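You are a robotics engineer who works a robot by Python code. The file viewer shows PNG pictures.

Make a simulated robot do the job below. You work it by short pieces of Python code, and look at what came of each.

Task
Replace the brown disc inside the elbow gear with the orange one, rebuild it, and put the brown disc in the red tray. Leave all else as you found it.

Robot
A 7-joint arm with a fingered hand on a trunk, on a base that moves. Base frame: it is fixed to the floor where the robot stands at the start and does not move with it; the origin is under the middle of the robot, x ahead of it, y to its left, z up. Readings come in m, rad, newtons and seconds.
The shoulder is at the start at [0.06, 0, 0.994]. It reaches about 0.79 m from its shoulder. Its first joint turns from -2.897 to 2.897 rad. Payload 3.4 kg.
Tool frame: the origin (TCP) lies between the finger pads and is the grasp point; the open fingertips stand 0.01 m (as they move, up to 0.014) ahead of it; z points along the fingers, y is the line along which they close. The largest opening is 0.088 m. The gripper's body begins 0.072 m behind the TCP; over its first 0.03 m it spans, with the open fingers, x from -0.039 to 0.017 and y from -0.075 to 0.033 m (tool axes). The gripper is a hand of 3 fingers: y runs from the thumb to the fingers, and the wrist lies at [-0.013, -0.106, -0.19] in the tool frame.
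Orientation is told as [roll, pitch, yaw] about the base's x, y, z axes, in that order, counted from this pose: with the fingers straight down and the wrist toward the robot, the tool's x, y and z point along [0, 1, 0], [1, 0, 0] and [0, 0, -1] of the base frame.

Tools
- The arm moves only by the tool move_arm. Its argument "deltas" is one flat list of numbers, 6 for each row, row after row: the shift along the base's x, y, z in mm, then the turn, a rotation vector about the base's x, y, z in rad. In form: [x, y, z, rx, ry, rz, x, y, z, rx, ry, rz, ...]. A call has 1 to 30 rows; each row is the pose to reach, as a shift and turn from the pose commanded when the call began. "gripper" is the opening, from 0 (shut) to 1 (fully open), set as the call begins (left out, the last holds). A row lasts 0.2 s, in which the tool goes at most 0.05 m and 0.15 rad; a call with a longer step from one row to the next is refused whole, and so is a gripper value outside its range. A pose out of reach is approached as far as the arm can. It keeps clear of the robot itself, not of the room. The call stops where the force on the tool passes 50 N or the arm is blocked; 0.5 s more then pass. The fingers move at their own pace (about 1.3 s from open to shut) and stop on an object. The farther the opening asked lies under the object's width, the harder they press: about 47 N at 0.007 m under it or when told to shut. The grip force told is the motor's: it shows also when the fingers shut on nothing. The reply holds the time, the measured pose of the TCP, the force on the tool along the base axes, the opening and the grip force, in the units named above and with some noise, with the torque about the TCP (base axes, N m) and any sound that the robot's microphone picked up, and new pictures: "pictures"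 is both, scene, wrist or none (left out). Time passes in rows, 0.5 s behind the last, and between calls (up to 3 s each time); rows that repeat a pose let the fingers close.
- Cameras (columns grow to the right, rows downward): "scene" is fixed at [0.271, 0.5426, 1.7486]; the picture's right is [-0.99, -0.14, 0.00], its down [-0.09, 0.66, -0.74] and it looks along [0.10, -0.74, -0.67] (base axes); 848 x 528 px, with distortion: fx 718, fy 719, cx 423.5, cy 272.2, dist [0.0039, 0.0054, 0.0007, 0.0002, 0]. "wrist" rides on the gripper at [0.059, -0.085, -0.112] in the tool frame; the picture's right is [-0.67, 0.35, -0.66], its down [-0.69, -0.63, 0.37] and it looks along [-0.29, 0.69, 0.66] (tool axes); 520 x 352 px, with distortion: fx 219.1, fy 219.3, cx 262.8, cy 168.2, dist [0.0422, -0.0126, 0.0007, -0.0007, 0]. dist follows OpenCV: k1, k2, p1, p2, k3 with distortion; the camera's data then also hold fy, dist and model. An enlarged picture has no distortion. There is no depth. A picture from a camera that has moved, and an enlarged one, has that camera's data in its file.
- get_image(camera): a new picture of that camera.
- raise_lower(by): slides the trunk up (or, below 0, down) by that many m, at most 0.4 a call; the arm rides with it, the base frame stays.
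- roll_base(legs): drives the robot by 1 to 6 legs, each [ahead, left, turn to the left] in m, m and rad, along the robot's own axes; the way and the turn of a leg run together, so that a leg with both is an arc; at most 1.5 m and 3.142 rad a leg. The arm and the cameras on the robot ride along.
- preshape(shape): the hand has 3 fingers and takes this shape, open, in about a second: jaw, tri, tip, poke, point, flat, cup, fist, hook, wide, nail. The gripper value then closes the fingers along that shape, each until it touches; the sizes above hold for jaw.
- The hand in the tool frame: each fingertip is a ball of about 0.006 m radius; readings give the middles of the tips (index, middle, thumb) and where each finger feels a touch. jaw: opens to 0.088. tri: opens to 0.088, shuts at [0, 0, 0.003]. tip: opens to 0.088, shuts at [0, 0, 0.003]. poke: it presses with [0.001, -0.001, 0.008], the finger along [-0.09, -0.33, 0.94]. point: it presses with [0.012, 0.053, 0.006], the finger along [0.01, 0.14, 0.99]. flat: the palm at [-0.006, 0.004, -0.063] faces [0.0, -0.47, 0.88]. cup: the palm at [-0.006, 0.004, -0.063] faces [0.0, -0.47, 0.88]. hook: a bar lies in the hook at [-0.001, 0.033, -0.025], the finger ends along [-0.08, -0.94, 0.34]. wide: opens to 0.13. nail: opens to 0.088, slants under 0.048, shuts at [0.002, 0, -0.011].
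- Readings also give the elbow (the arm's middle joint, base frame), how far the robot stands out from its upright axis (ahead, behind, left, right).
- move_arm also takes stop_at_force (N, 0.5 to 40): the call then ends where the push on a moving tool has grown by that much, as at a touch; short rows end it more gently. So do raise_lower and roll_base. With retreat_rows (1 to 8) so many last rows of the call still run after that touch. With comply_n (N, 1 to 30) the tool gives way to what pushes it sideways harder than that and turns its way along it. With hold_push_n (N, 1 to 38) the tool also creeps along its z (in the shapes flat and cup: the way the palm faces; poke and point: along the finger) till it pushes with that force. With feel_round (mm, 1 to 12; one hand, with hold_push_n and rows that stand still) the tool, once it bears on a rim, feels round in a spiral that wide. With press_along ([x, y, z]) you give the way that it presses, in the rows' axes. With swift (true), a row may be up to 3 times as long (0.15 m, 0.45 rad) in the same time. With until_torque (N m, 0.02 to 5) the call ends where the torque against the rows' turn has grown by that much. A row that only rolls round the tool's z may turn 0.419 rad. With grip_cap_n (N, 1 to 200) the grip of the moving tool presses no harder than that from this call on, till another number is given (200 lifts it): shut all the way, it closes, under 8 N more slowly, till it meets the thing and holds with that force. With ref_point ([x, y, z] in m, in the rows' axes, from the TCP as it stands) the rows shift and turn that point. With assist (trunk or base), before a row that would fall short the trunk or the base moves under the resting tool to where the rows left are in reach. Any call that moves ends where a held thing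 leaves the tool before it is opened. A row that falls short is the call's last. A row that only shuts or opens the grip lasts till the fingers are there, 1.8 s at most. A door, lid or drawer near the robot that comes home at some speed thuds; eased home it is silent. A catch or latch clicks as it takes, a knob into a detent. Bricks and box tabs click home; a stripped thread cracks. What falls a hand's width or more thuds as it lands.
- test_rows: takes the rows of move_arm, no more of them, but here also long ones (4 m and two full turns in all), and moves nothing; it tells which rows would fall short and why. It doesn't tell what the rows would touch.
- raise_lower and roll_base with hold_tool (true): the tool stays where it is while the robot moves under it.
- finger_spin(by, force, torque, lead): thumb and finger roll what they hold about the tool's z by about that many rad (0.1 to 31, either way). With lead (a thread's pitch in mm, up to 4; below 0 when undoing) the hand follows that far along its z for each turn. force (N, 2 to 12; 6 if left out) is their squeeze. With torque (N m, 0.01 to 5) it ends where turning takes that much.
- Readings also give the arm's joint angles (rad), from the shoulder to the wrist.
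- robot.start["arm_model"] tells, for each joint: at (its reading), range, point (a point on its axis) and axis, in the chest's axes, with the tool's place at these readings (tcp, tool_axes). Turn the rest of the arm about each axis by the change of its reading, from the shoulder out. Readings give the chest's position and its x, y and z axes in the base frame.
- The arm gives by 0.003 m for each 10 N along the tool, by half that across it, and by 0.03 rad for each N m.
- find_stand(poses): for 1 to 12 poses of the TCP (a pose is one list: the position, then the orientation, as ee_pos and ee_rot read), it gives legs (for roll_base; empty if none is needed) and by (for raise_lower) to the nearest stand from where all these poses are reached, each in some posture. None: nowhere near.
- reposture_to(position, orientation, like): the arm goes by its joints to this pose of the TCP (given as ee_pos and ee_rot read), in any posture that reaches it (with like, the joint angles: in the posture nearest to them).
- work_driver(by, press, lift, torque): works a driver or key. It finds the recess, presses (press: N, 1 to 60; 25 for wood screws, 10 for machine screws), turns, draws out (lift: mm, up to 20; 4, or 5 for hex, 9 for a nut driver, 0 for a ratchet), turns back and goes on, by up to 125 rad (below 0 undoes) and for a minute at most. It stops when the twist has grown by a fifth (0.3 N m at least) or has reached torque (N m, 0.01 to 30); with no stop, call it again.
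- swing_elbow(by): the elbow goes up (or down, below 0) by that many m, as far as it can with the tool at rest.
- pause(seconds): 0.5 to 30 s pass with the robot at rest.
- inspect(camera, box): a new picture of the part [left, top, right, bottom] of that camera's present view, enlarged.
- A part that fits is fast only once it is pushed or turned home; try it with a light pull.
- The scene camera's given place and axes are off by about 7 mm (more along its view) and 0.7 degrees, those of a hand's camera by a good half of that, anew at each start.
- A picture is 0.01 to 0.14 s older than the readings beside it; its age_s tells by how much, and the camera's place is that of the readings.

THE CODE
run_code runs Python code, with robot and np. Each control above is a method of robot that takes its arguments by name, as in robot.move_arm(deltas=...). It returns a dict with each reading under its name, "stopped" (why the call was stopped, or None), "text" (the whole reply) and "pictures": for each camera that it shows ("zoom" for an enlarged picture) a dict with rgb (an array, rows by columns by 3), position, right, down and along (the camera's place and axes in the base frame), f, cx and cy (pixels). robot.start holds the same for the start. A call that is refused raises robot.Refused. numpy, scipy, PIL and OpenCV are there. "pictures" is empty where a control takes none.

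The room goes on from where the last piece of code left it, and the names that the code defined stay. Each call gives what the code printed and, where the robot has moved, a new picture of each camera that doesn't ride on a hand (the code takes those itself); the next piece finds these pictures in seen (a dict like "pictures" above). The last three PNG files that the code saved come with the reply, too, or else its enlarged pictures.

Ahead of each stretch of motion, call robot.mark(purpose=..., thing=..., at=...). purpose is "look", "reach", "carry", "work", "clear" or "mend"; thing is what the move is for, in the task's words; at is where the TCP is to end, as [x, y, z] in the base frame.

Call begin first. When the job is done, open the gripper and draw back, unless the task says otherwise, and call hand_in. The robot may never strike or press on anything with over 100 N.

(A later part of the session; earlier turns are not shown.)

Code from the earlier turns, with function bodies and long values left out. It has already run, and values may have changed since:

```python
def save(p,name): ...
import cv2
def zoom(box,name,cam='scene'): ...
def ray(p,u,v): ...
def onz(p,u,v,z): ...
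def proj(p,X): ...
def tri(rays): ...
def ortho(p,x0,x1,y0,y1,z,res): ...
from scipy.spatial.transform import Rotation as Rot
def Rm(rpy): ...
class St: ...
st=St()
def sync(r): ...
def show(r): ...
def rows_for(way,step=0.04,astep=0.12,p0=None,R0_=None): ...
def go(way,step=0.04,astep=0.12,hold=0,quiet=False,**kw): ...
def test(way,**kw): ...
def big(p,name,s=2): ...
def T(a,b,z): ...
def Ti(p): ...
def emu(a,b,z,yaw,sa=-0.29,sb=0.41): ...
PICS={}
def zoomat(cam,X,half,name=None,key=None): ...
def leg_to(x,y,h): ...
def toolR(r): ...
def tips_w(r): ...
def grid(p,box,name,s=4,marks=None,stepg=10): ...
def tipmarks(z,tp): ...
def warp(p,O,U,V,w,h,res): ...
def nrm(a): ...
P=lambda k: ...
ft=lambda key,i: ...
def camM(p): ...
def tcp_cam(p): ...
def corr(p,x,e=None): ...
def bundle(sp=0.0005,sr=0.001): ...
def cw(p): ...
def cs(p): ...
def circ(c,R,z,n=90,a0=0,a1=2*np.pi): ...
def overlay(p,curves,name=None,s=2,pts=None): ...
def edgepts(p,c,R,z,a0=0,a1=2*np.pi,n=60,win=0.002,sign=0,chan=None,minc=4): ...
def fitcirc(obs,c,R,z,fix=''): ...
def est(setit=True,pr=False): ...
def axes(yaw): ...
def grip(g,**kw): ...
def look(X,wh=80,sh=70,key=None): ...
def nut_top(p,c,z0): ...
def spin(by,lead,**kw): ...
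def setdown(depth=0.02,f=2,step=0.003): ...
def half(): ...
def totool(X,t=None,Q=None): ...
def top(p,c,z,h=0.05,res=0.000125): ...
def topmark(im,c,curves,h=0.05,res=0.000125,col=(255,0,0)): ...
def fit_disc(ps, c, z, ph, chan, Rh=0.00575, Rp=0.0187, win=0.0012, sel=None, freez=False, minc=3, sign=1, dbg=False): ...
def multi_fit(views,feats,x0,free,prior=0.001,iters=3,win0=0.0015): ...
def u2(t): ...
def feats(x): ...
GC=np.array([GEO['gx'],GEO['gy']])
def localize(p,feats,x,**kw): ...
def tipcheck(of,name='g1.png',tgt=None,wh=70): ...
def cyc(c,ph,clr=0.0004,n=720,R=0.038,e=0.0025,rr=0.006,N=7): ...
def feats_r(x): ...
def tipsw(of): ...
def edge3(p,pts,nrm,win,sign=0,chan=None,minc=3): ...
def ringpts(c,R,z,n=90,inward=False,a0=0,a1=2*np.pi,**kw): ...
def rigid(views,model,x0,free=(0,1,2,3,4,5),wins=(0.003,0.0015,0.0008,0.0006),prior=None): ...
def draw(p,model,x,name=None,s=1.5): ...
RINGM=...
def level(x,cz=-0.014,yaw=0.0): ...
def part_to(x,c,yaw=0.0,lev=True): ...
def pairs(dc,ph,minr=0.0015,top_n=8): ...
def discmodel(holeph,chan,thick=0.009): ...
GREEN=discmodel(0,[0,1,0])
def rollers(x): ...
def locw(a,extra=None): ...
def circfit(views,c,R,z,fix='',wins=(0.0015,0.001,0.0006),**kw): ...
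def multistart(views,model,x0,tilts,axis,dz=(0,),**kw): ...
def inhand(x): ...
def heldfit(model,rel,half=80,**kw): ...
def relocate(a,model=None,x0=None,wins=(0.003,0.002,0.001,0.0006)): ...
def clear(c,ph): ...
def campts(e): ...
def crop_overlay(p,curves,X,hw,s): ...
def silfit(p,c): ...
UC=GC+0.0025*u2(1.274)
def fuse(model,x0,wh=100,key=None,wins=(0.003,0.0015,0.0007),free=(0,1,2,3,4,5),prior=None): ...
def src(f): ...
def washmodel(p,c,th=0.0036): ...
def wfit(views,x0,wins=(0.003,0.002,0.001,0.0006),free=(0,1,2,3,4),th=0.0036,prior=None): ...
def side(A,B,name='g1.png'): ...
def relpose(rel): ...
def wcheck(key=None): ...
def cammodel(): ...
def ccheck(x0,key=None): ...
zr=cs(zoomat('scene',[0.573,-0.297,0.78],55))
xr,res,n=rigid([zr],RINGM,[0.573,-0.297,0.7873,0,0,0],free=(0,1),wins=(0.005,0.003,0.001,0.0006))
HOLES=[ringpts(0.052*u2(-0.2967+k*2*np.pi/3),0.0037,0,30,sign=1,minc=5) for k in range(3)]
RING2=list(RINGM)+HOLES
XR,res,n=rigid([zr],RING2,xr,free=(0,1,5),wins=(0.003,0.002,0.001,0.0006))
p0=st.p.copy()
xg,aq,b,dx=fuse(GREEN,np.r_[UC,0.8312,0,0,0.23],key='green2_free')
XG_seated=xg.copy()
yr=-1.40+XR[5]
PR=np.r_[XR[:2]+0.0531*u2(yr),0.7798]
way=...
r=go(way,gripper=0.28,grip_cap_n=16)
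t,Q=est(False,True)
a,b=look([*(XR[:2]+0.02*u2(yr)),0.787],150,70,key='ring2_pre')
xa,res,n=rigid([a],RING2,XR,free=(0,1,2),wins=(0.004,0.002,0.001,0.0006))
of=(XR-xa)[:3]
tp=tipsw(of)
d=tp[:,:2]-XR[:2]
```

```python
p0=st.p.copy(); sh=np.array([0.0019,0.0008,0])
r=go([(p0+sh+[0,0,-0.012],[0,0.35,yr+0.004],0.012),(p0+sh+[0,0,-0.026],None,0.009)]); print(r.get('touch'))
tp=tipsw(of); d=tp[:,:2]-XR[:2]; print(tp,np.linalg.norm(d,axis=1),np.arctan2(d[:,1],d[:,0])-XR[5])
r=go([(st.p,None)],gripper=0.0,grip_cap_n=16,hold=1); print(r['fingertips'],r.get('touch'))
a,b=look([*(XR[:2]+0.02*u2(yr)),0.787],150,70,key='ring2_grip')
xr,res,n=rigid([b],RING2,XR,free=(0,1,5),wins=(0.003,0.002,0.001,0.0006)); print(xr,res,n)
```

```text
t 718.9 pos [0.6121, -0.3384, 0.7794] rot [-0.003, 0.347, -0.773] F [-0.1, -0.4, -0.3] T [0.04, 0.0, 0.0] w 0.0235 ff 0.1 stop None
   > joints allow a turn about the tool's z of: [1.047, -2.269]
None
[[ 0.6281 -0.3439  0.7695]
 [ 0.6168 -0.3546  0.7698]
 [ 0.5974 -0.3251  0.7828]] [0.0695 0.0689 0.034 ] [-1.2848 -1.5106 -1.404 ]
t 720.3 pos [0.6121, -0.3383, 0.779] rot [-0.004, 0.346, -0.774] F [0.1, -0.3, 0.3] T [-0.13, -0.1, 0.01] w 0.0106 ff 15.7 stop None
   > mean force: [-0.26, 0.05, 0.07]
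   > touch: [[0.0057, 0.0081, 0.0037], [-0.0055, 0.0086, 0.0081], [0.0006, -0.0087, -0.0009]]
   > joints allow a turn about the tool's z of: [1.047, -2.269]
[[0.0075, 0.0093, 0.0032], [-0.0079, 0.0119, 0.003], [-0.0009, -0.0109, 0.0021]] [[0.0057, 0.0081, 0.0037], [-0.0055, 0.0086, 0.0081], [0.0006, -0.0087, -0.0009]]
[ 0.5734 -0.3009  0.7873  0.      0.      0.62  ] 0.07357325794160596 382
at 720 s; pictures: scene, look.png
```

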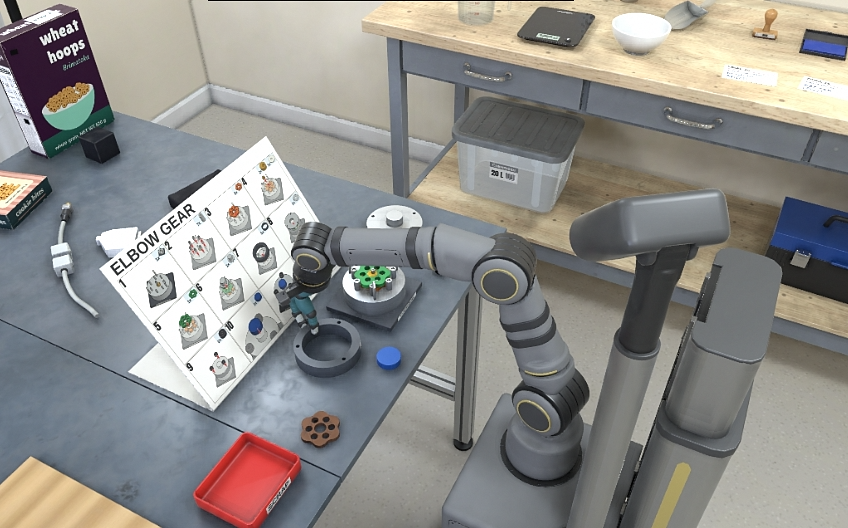

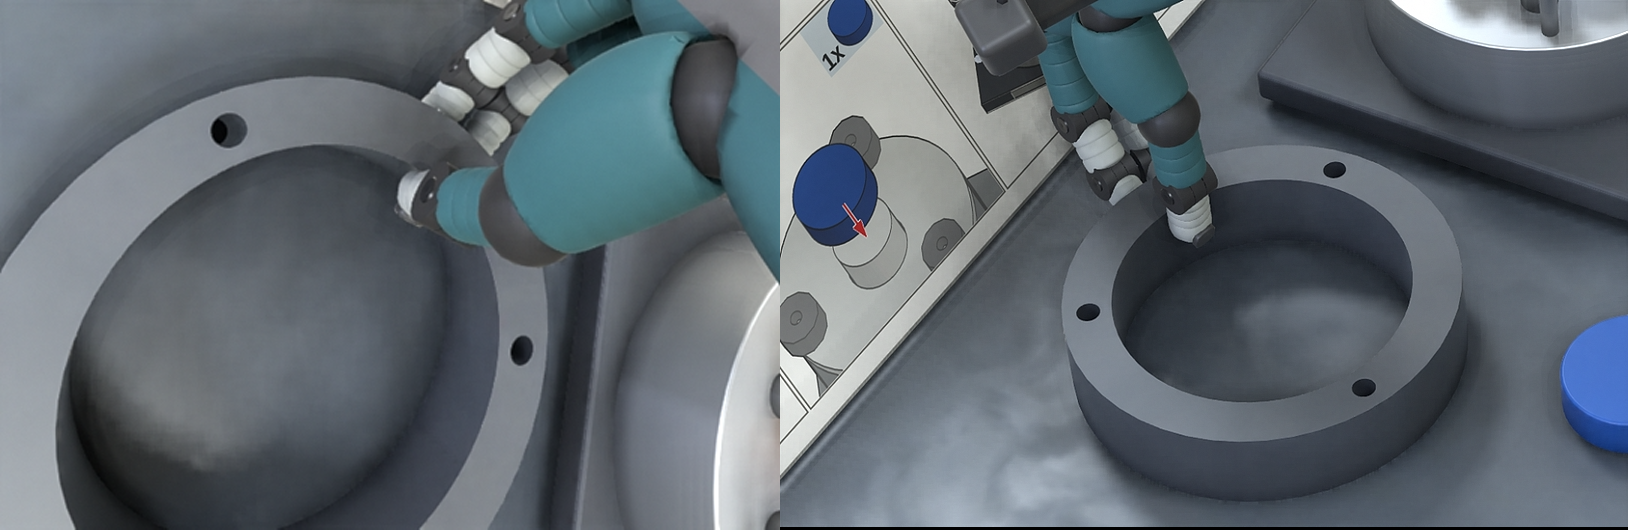

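```python
robot.mark(purpose='carry',thing='ring',at=[0.5235,-0.500,0.831])
p0=st.p.copy()
r=go([(p0+[0,0,0.008],[0,0.365,yr+0.004],0.008),(p0+[-0.003,0.001,0.04],[0,0.378,yr+0.004],0.016)]); print(r['fingertips'],r.get('touch'))
t,Q=est(False,True)
a,b=look([*(XR[:2]+0.02*u2(yr)),0.827],150,70,key='ring2_up')
x0=xr+np.r_[st.p-p0,0,0,0]
xs,res,n=rigid([a],RING2,x0-np.r_[of,0,0,0],wins=(0.004,0.002,0.001,0.0006)); print(xs,res,n)
xb_,res,n=rigid([b],RING2,x0,wins=(0.004,0.002,0.001,0.0006),prior=[0.003]*3+[1]*3); print(xb_,res,n)
relR=inhand(xs); print(relR[0])
side(draw(a,RING2,xs,None,1.5),draw(b,RING2,xb_,None,1))
```

```text
t 721.7 pos [0.6102, -0.3365, 0.82] rot [-0.003, 0.371, -0.774] F [-0.4, 0.1, -3.0] T [-0.17, -0.1, 0.0] w 0.0099 ff 16.0 stop None
   > touch: [[0.0079, 0.0075, 0.004], [-0.0041, 0.0105, 0.0085], [0.0007, -0.0088, -0.0011]]
   > joints allow a turn about the tool's z of: [0.873, -2.094]
[[0.0078, 0.0098, 0.0036], [-0.0062, 0.0119, 0.0039], [-0.0001, -0.0108, 0.0016]] [[0.0079, 0.0075, 0.004], [-0.0041, 0.0105, 0.0085], [0.0007, -0.0088, -0.0011]]
  est [ 0.61   -0.3373  0.822 ] [-0.0017  0.3705 -0.7739] cmd-est [ 0.0075  0.7118 -2.0154] read-est [ 0.1814  0.79   -2.0154]
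[ 0.5715 -0.3     0.8308  0.0195 -0.0082  0.628 ] 0.05617638977801001 215
[ 0.5703 -0.2986  0.8288  0.0197 -0.0104  0.6221] 0.06466739404012434 374
[-0.0002 -0.0531  0.0113]
at 722 s; pictures: scene, look.png, g1.png
```

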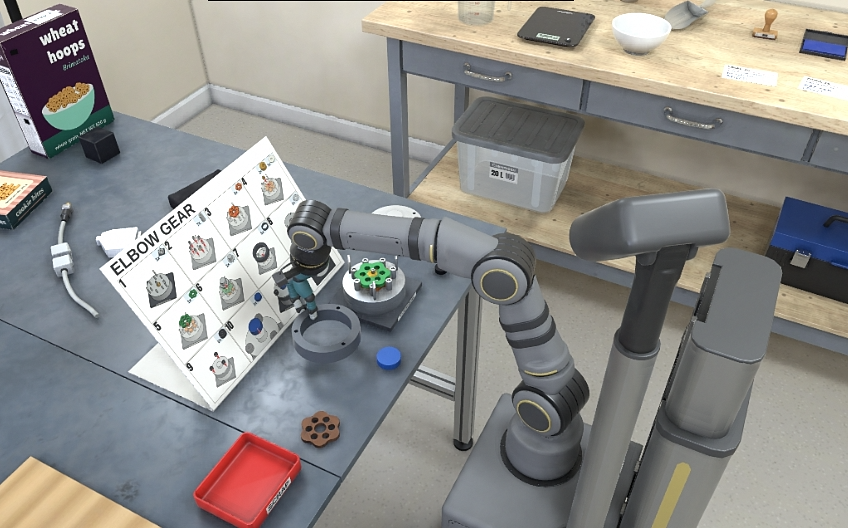

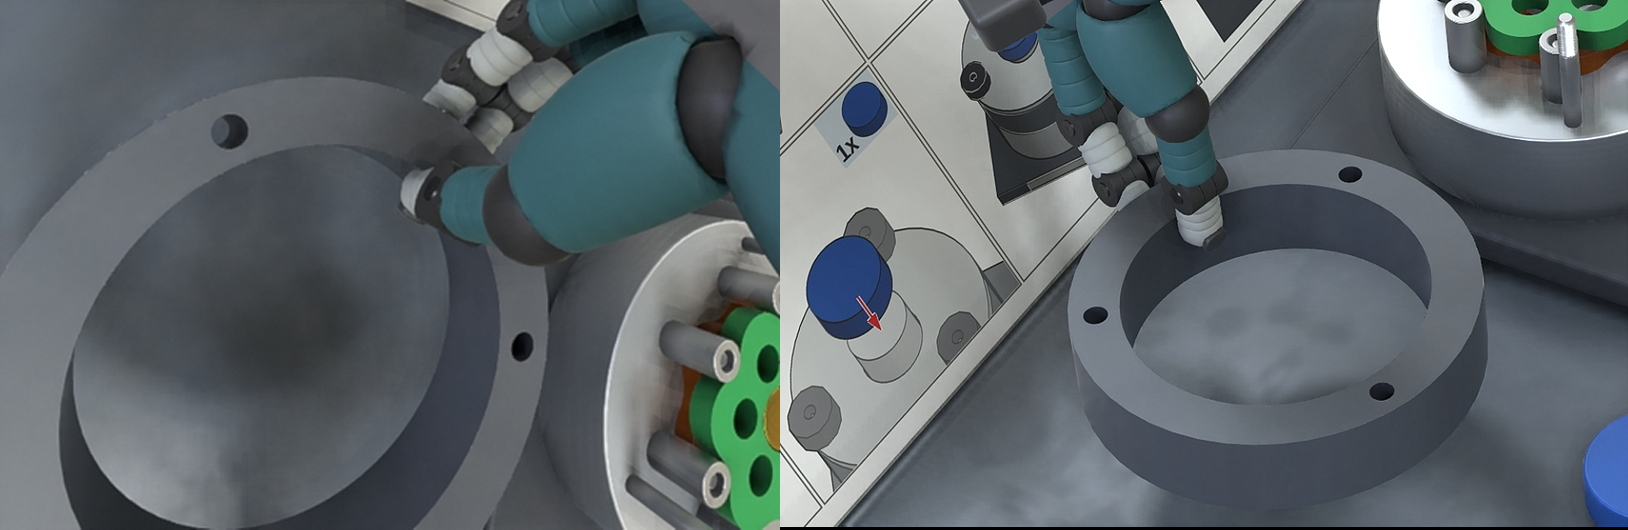

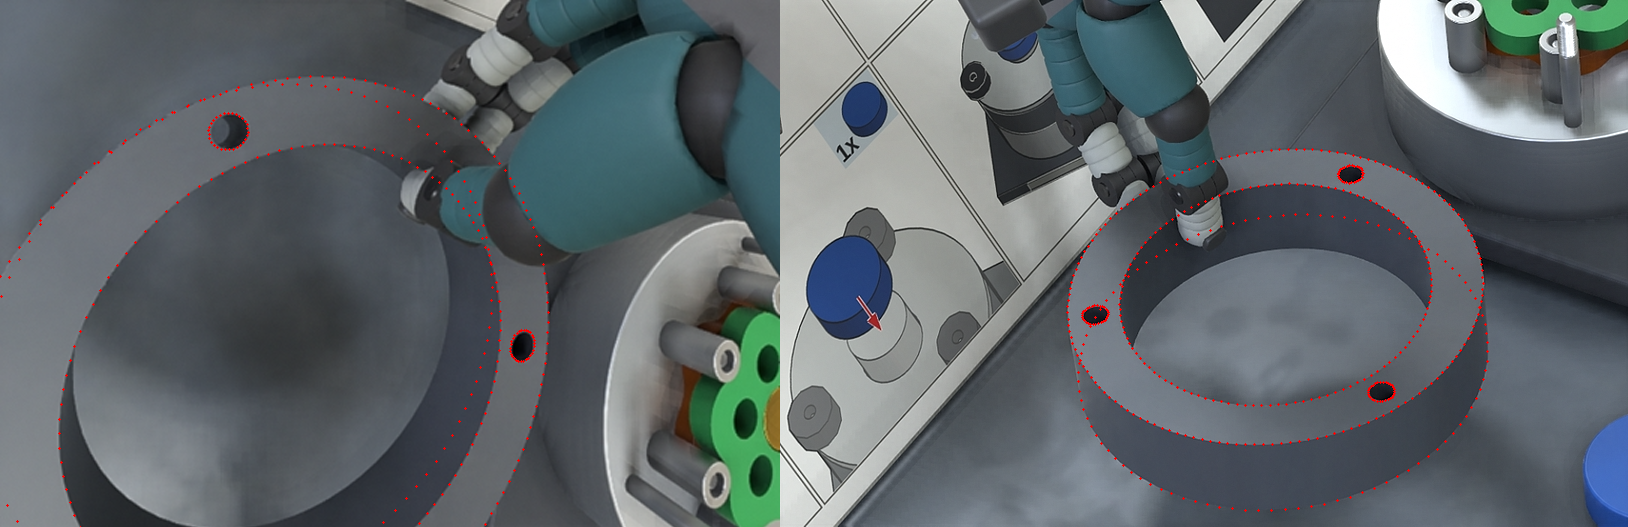

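```python
xr=xb_.copy(); xr[3:5]=(xs[3:5]+xb_[3:5])/2; xr[5]=0.623
pt,Rt=part_to(xr,[GC[0],GC[1],0.8875],yaw=-xr[5]); print(pt,Rt.as_euler('xyz'))
w1=part_to(xr,[0.566,-0.305,0.868],yaw=-0.06); w2=part_to(xr,[0.556,-0.33,0.898],yaw=-0.2); w3=part_to(xr,[0.520,-0.432,0.898],yaw=-0.58)
way=[(w1[0],w1[1],0.022),(w2[0],w2[1],0.025),(w3[0],w3[1],0.028),(pt+[0,0,0.005],Rt,0.012),(pt,Rt,0.006)]
test(way)
r=go(way); print(r['fingertips'],r.get('touch'))
def rcheck(x0,key=None):
    a,b=look([GC[0],GC[1]-0.01,x0[2]-0.02],150,70,key=key)
    aq,dx,res,n=relocate(a,GREEN,XG_seated); print('  wrist off',dx*1000,res,n)
    xb,res,n=rigid([b],RING2,x0,wins=(0.004,0.002,0.001,0.0006),prior=[0.003]*3+[0.1]*3); print('  scene',xb,res,n)
    xa,res,n=rigid([aq],RING2,xb,wins=(0.003,0.002,0.001,0.0006)); print('  wrist',xa,res,n)
    x,res,n=rigid([aq,b],RING2,(xa+xb)/2,wins=(0.002,0.001,0.0006)); print('  fused',x,res,n,'rel GC',(x[:2]-GC)*1000)
    R=(Rot.from_rotvec([x[3],x[4],0])*Rot.from_rotvec([0,0,x[5]])).as_matrix(); cv=[m[0]@R.T+x[:3] for m in RING2]
    hb=np.array([np.r_[0.052*u2(-0.2967+k*2*np.pi/3),-0.0275] for k in range(3)])@R.T+x[:3]
    st_=np.array([GC+0.052*u2(-0.2967+k*2*np.pi/3) for k in range(3)])
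    print('  hole bottoms - studs',np.round((hb[:,:2]-st_)*1000,2).tolist(),np.round(hb[:,2],4))
    sh=[circ(s,0.002,0.8545,16) for s in st_]
    side(overlay(aq,cv+sh,None,1.5),overlay(b,cv+sh,None,1))
    return x
xr=rcheck(np.r_[GC,0.8875,0,0,0],'ring2_over')
```

```text
[ 0.5244 -0.5017  0.879 ] [-0.0221  0.3709 -1.404 ]
every row is in reach
fingertips at the last pose, as now bent (base frame): [[0.533, -0.509, 0.872], [0.519, -0.513, 0.871], [0.522, -0.492, 0.881]]
t 724.9 pos [0.5244, -0.503, 0.8799] rot [-0.028, 0.368, -1.406] F [-0.4, 0.5, -3.4] T [-0.16, -0.03, -0.03] w 0.0093 ff 16.4 stop None
   > touch: [[0.0072, 0.0075, 0.0041], [-0.0031, 0.0099, 0.0086], [0.0001, -0.0089, -0.0003]]
   > joints allow a turn about the tool's z of: [0.524, -2.094]
[[0.0078, 0.0098, 0.0036], [-0.0067, 0.0116, 0.0029], [-0.0001, -0.0121, 0.0026]] [[0.0072, 0.0075, 0.0041], [-0.0031, 0.0099, 0.0086], [0.0001, -0.0089, -0.0003]]
  wrist off [-0.3216  2.4972 -1.6603] 0.05877626385515254 308
  scene [ 0.514  -0.4491  0.8869 -0.0064 -0.0179  0.0141] 0.06431943840032317 374
  wrist [ 0.5141 -0.4485  0.8878 -0.0048 -0.019   0.0204] 0.053160238892466155 190
  fused [ 0.5139 -0.4486  0.8874 -0.006  -0.0172  0.0201] 0.08194610554683804 559 rel GC [-0.4988 -0.9635]
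  hole bottoms - studs [[0.26, -0.13], [-1.03, -1.38], [0.7, -1.89]] [0.8608 0.8593 0.8594]
at 725 s; pictures: scene, look.png, g1.png
```

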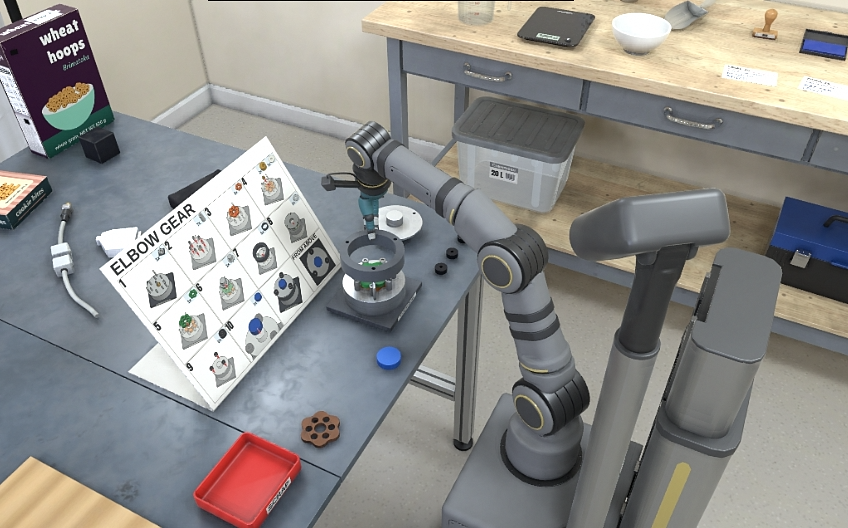

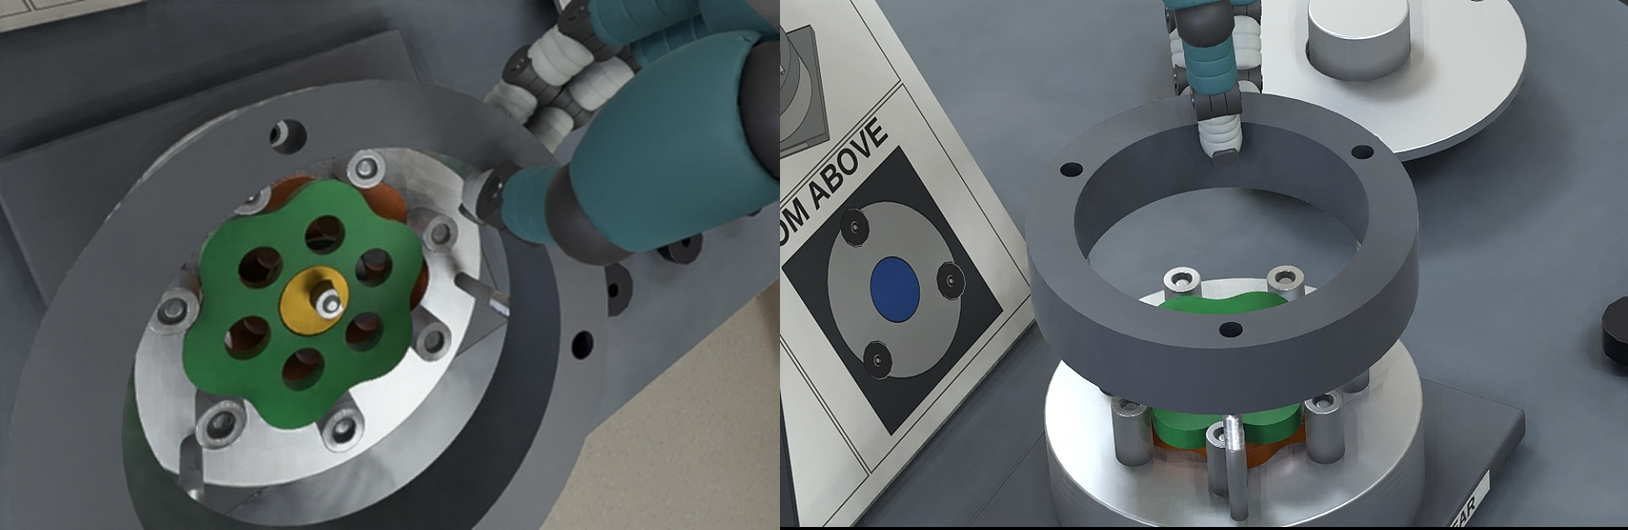

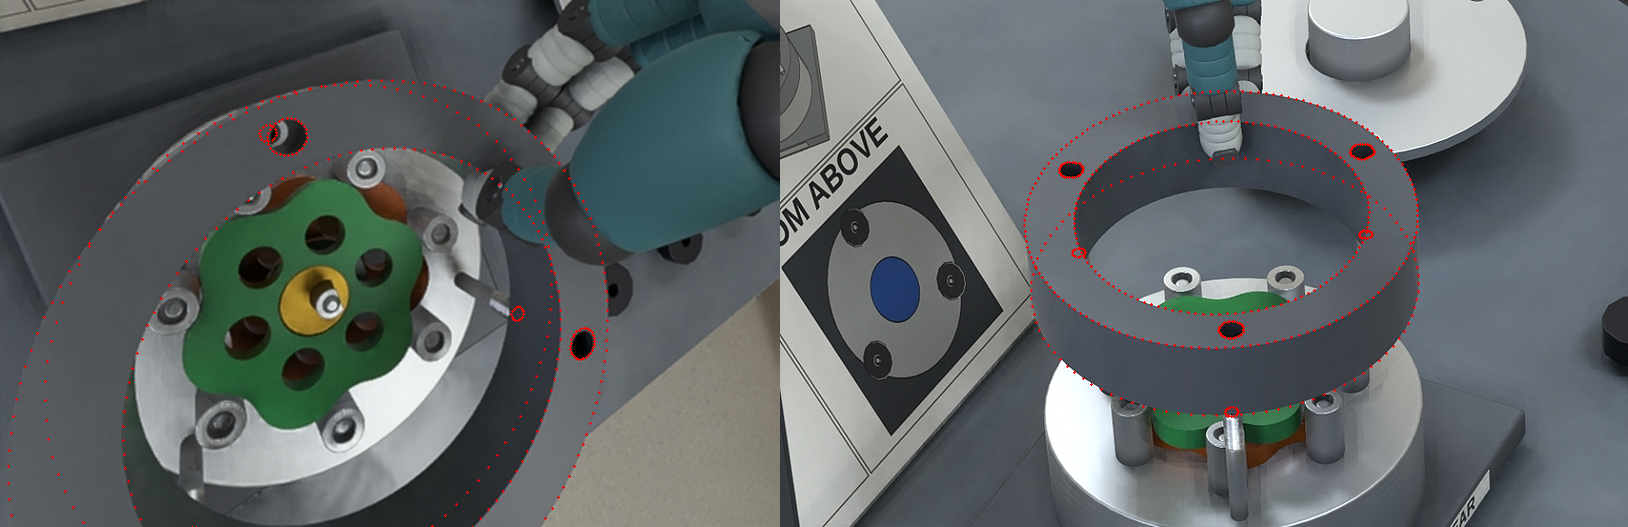

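```python
xo,res,n=rigid([PICS['ring_pre'][1]],RING2,np.r_[GC,0.8385,0,0,0],free=(0,1,5),wins=(0.002,0.001,0.0006)); print('as found',xo,(xo[:2]-GC)*1000,res,n)
robot.mark(purpose='work',thing='ring',at=[0.5235,-0.500,0.831])
p1,R1=part_to(xr,[GC[0],GC[1]-0.0002,0.8835],yaw=-0.017)
r=go([(p1+[0,0,0.0015],R1,0.003),(p1,R1,0.002)]); print(r['fingertips'],r.get('touch'))
xr=rcheck(np.r_[GC,0.8835,0,0,0],'ring2_over2')
```

```text
as found [ 0.5145 -0.4474  0.8385  0.      0.      0.0008] [0.05   0.2173] 0.05814475748688874 314
t 725.7 pos [0.524, -0.5014, 0.8747] rot [-0.042, 0.38, -1.432] F [-0.2, 0.4, -4.3] T [-0.18, -0.05, -0.01] w 0.0093 ff 15.9 stop None
   > touch: [[0.0071, 0.0066, 0.0042], [-0.0027, 0.0103, 0.0098], [-0.0003, -0.0091, -0.0003]]
   > joints allow a turn about the tool's z of: [0.524, -2.269]
[[0.0078, 0.0098, 0.0036], [-0.0067, 0.0116, 0.0029], [-0.0001, -0.0121, 0.0026]] [[0.0071, 0.0066, 0.0042], [-0.0027, 0.0103, 0.0098], [-0.0003, -0.0091, -0.0003]]
  wrist off [-1.1792  0.4978 -0.7726] 0.05939291299919547 309
  scene [ 0.5142 -0.4474  0.8825  0.0023  0.0017 -0.0012] 0.06432956577689941 376
  wrist [ 0.5143 -0.4469  0.8828  0.0052 -0.0004  0.0009] 0.053948786156821776 188
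  fused [ 0.5142 -0.4469  0.8828  0.0036  0.0003  0.0016] 0.09890834528272774 567 rel GC [-0.2389  0.6591]
  hole bottoms - studs [[-0.22, 0.84], [-0.33, 0.74], [-0.19, 0.7]] [0.8552 0.8555 0.8552]
at 726 s; pictures: scene, look.png, g1.png
```

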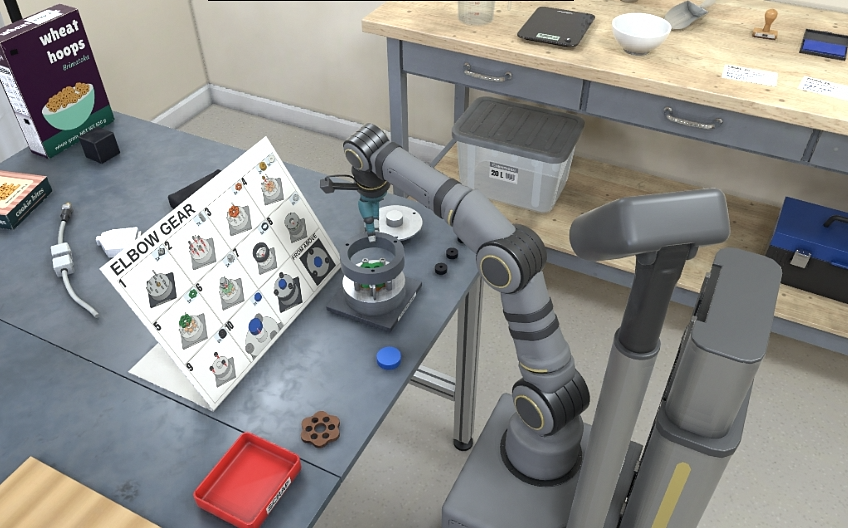

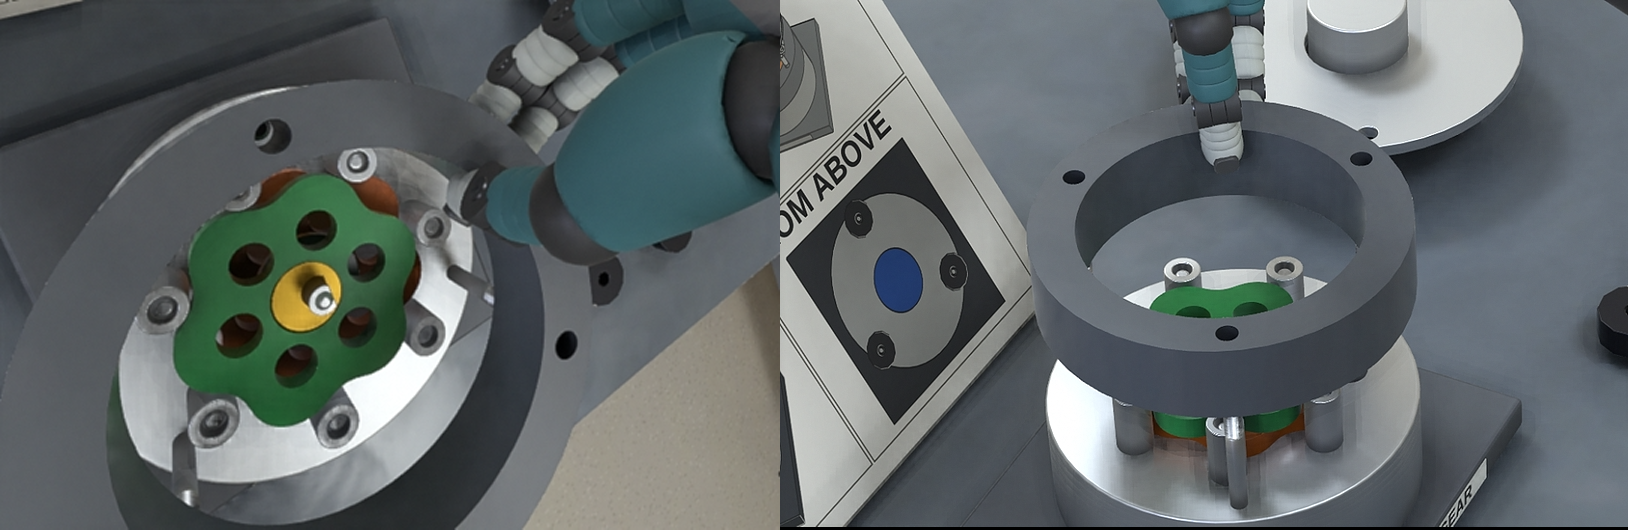

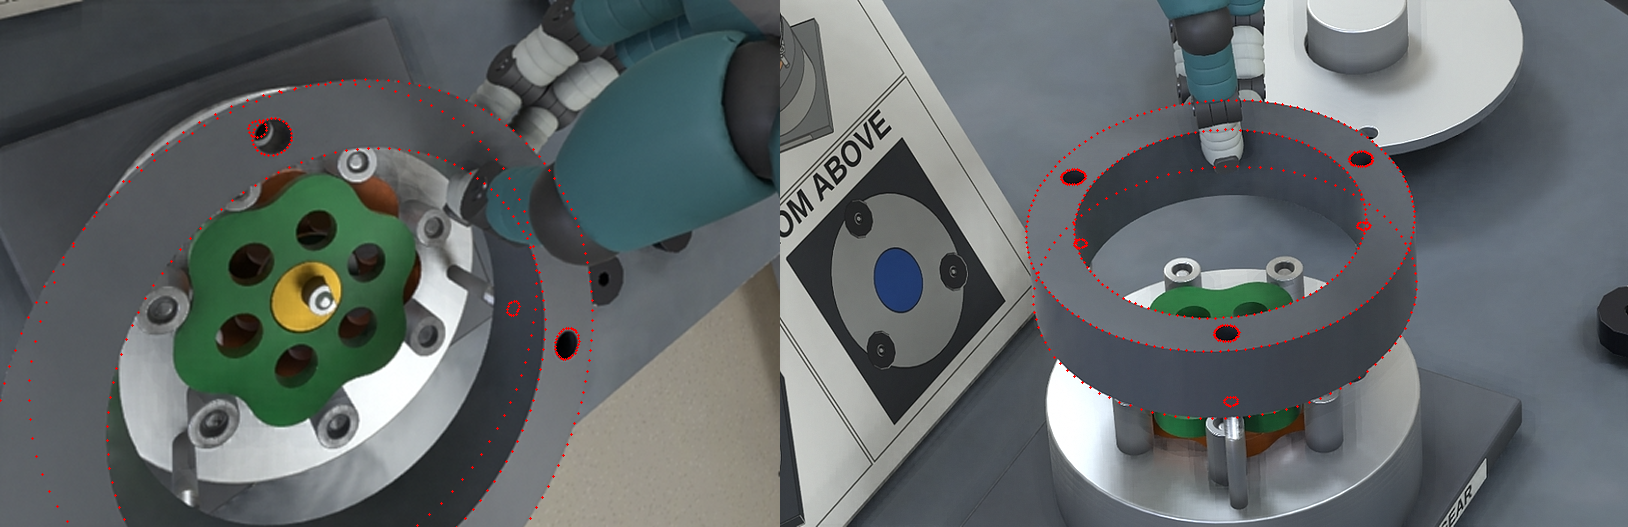

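```python
p0=st.p.copy()
r=go([(p0+[0.0001,-0.0003,-0.004],None,0.002),(p0+[0.0001,-0.0003,-0.040],None,0.004),(p0+[0.0001,-0.0003,-0.046],None,0.002)],stop_at_force=3.0); print(r['fingertips'],r.get('touch'))
t,Q=est(False,True)
xr=rcheck(np.r_[GC,0.8828+(t[2]-0.8752),0,0,0],'ring2_in1')
```

```text
t 728.1 pos [0.5246, -0.5014, 0.853] rot [-0.042, 0.38, -1.43] F [0.5, -0.7, -3.7] T [-0.17, -0.04, 0.07] w 0.0105 ff 16.2 stop stopped in row 10: the force on the tool changed by as much as was asked; the commanded pose now lies on the row's line, as far along as the tool got
   > touch: [[0.0072, 0.0068, 0.0044], [-0.0039, 0.0108, 0.0095], [0.001, -0.0089, 0.0006]]
   > joints allow a turn about the tool's z of: [0.698, -2.269]
   > stopped in row 10: the force on the tool changed by as much as was asked; the commanded pose now lies on the row's line, as far along as the tool got
[[0.007, 0.0111, 0.0032], [-0.007, 0.0123, 0.0034], [0.0005, -0.0112, 0.0021]] [[0.0072, 0.0068, 0.0044], [-0.0039, 0.0108, 0.0095], [0.001, -0.0089, 0.0006]]
  est [ 0.5246 -0.5022  0.8519] [-0.0443  0.3793 -1.4302] cmd-est [-0.0231  0.7672  1.0847] read-est [-0.0231  0.7672  1.0847]
  wrist off [-0.7716  2.0167  0.63  ] 0.05608113382628635 308
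  scene [ 0.5151 -0.4482  0.8598 -0.004   0.0299 -0.0033] 0.0732054183370523 372
  wrist [ 0.5151 -0.4474  0.8609  0.0003  0.0304 -0.0021] 0.06206549492347724 196
  fused [ 0.5149 -0.4474  0.8606 -0.0034  0.0313 -0.0104] 0.09715486009848756 578 rel GC [0.4898 0.1887]
  hole bottoms - studs [[-0.55, -0.42], [0.16, 0.21], [-0.72, 0.49]] [0.8316 0.8332 0.8344]
at 728 s; pictures: scene, look.png, g1.png
```

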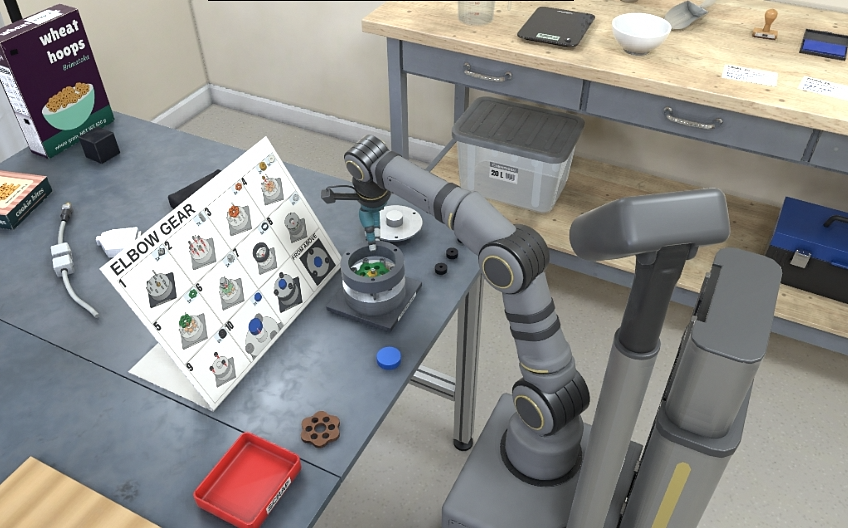

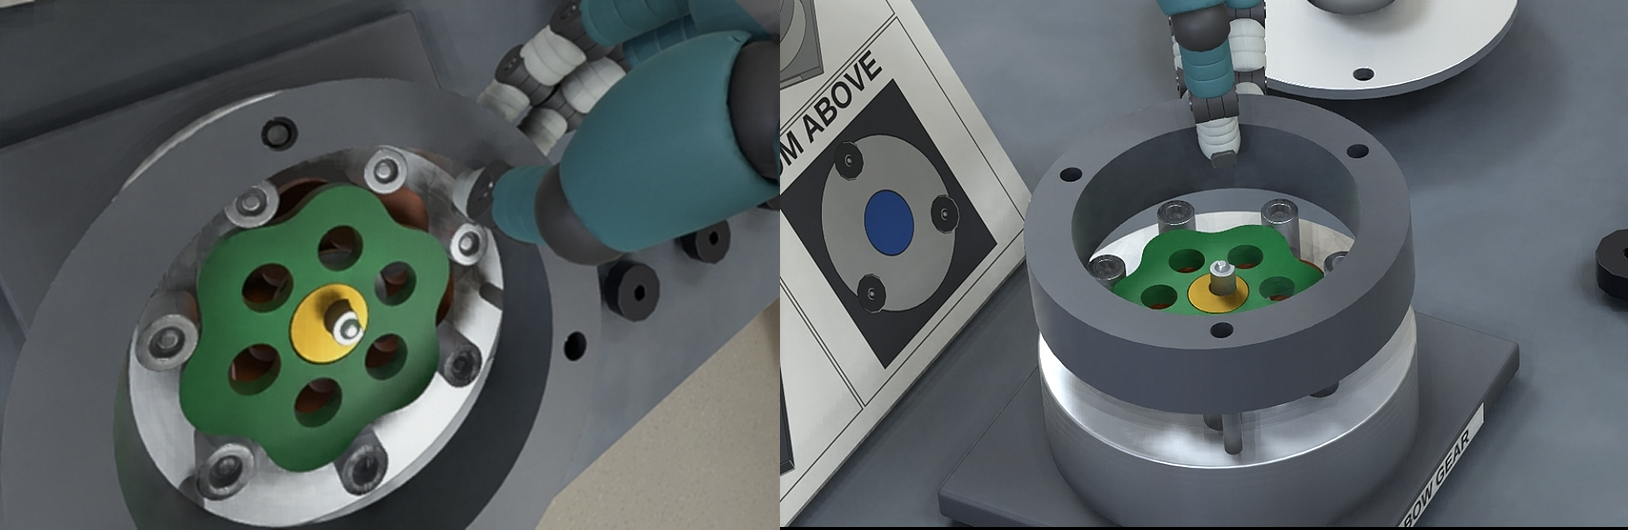

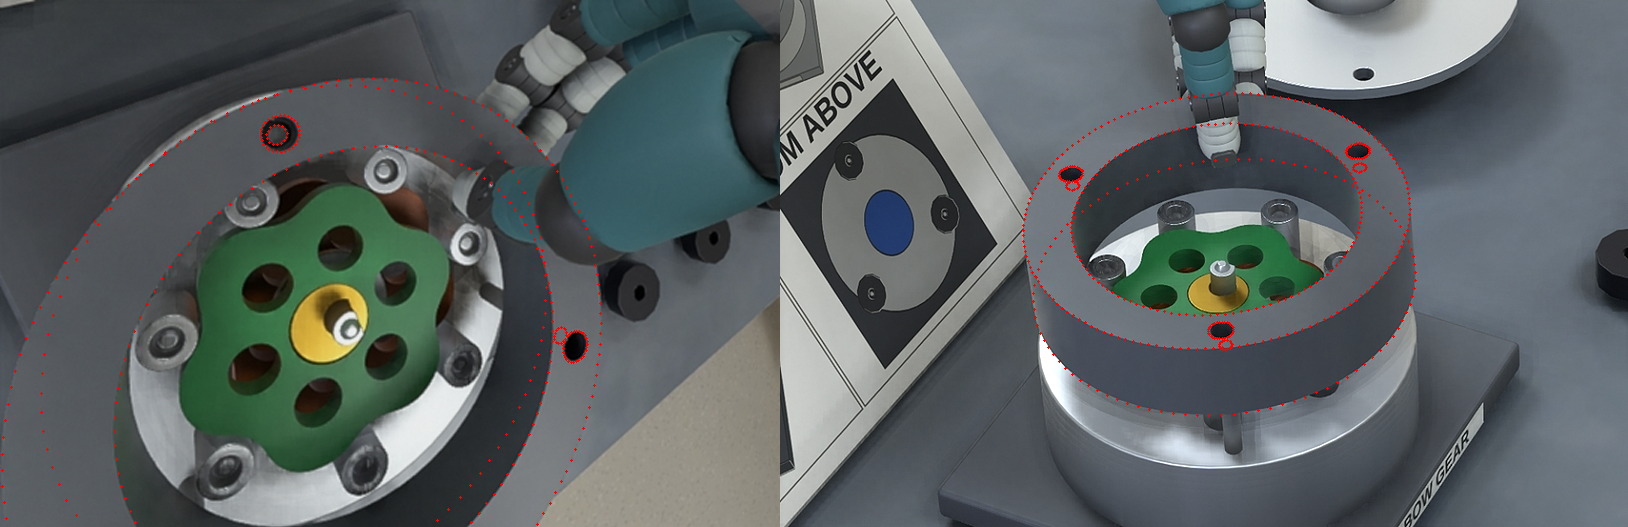

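```python
half()
p1,R1=part_to(xr,[GC[0],GC[1],0.858],yaw=0.004); print((p1-st.p)*1000)
r=go([(p1,R1,0.0015),(p1-[0,0,0.016],R1,0.004),(p1-[0,0,0.0215],R1,0.002)],stop_at_force=3.5); print(r['fingertips'],r.get('touch'))
t,Q=est(False,True)
xr=rcheck(np.r_[GC,max(0.8828+(t[2]-0.8745),0.8385),0,0,0],'ring2_in2')
```

```text
est [ 0.5246 -0.5022  0.8519] [-0.0443  0.3793 -1.4302] cmd-est [-0.0231  0.7672  1.0847] read-est [-0.0231  0.7672  1.0847]
[-0.0211 -0.1212 -2.4302]
t 729.8 pos [0.5236, -0.5011, 0.8446] rot [-0.015, 0.382, -1.418] F [0.6, -1.2, -2.4] T [-0.22, -0.08, 0.0] w 0.0094 ff 15.8 stop stopped in row 6: the force on the tool changed by as much as was asked; the commanded pose now lies on the row's line, as far along as the tool got
   > touch: [[0.0064, 0.0069, 0.0038], [-0.0042, 0.0098, 0.0081], [0.0004, -0.0084, -0.0001]]
   > joints allow a turn about the tool's z of: [0.698, -2.269]
   > stopped in row 6: the force on the tool changed by as much as was asked; the commanded pose now lies on the row's line, as far along as the tool got
[[0.0072, 0.0107, 0.0037], [-0.007, 0.0123, 0.0034], [0.0005, -0.0112, 0.0032]] [[0.0064, 0.0069, 0.0038], [-0.0042, 0.0098, 0.0081], [0.0004, -0.0084, -0.0001]]
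  est [ 0.5227 -0.5008  0.8451] [-0.013   0.3814 -1.4171] cmd-est [ 0.8972 -0.2905 -0.5307] read-est [ 0.8972 -0.2905 -0.5307]
  wrist off [ 0.6447  0.7111 -1.3224] 0.05432231320718489 321
  scene [ 0.5145 -0.4481  0.851  -0.      0.0194  0.0012] 0.061561367838747216 340
  wrist [ 0.5144 -0.4473  0.8521  0.0084  0.0198 -0.0012] 0.05371638258992381 177
  fused [ 0.5143 -0.4473  0.8517  0.0009  0.0205  0.0007] 0.06922843060666595 516 rel GC [-0.109   0.2924]
  hole bottoms - studs [[-0.67, 0.35], [-0.7, 0.31], [-0.64, 0.29]] [0.8232 0.8245 0.825 ]
at 730 s; pictures: scene, look.png, g1.png
```

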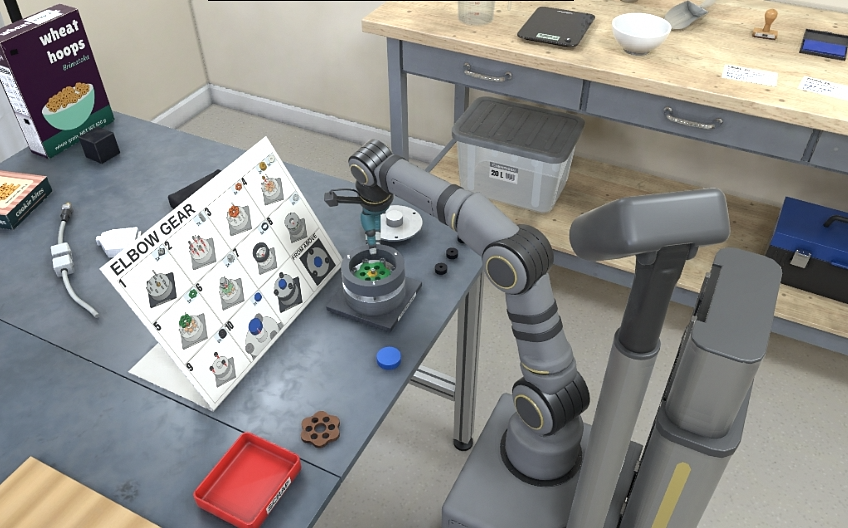

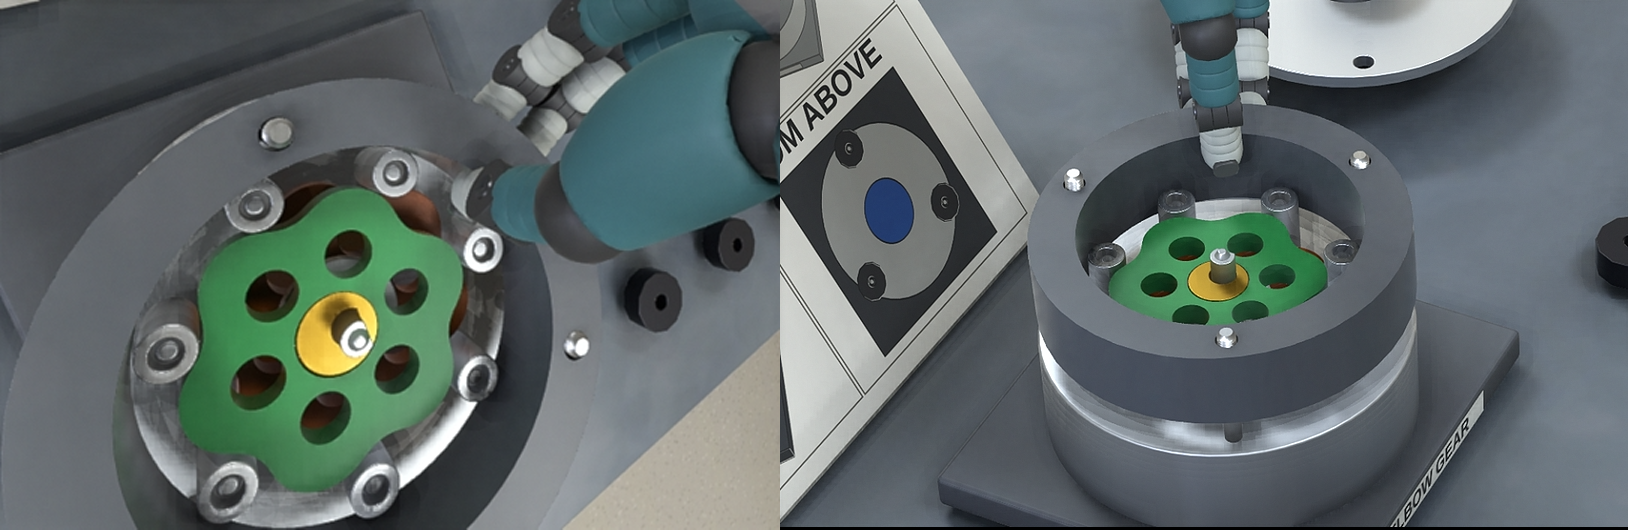

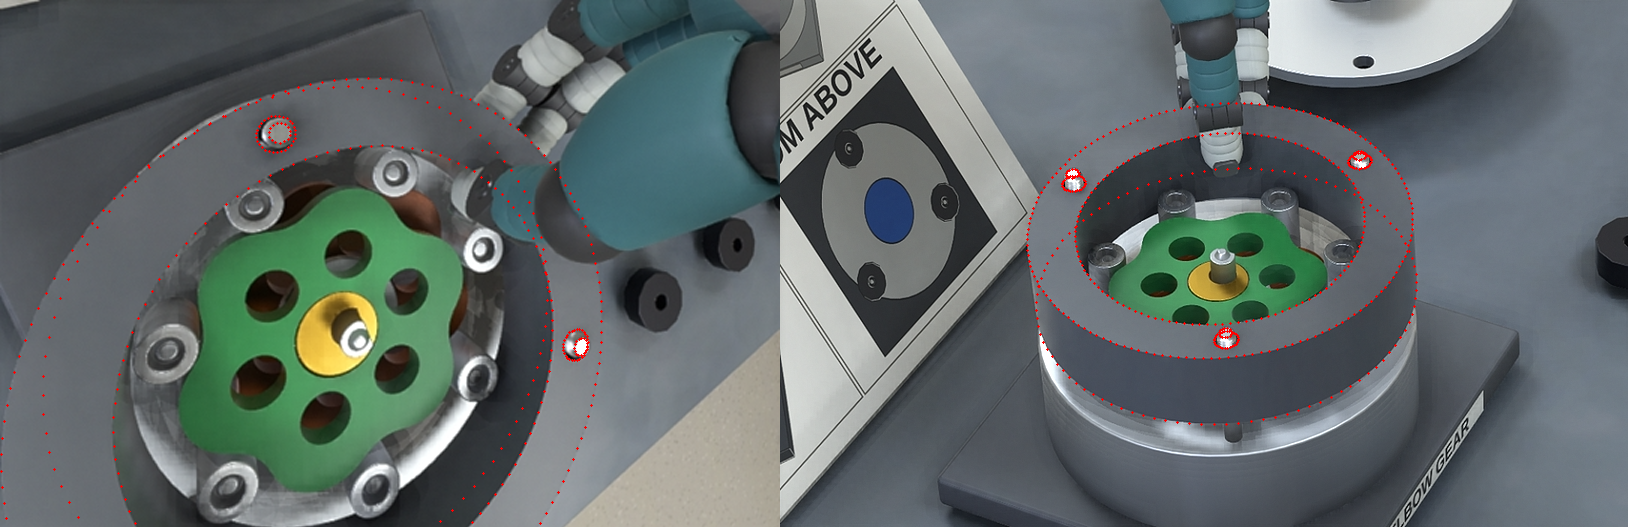

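```python
p0=st.p.copy(); R1=Rot.from_rotvec([0,-0.008,0])*st.R
r=go([(p0+[0.0003,-0.0002,-0.003],R1,0.003),(p0+[0.0003,-0.0002,-0.011],R1,0.004),(p0+[0.0003,-0.0002,-0.0145],R1,0.002)],stop_at_force=5); print(r['fingertips'],r.get('touch'))
t,Q=est(False,True)
xr=rcheck(np.r_[GC,max(0.8828+(t[2]-0.8755),0.8385),0,0,0],'ring2_in3')
```

```text
t 731.3 pos [0.5255, -0.5029, 0.8311] rot [-0.003, 0.375, -1.413] F [0.3, -0.1, -1.2] T [-0.2, -0.04, -0.01] w 0.0094 ff 16.2 stop None
   > touch: [[0.0073, 0.0076, 0.004], [-0.0029, 0.0092, 0.0077], [-0.0002, -0.0082, -0.0003]]
   > joints allow a turn about the tool's z of: [0.873, -2.443]
[[0.0086, 0.0105, 0.0027], [-0.007, 0.0123, 0.0034], [0.0005, -0.0112, 0.0032]] [[0.0073, 0.0076, 0.004], [-0.0029, 0.0092, 0.0077], [-0.0002, -0.0082, -0.0003]]
  est [ 0.5235 -0.501   0.8305] [-0.001   0.3747 -1.4119] cmd-est [ 0.4294 -0.2957 -0.4143] read-est [ 2.0294 -1.8957  0.5857]
  wrist off [-0.0375  0.0383 -0.436 ] 0.055717383225847156 314
  scene [ 0.5141 -0.4487  0.8378  0.0041 -0.0008  0.0033] 0.05909204396570278 332
  wrist [ 0.514  -0.4481  0.8384  0.0029 -0.0002  0.0003] 0.05159890533571951 161
  fused [ 0.514  -0.4481  0.8384  0.0046 -0.0002  0.0016] 0.0578557685737089 492 rel GC [-0.4112 -0.479 ]
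  hole bottoms - studs [[-0.38, -0.27], [-0.49, -0.37], [-0.35, -0.41]] [0.8108 0.8111 0.8107]
at 731 s; pictures: scene, look.png, g1.png
```

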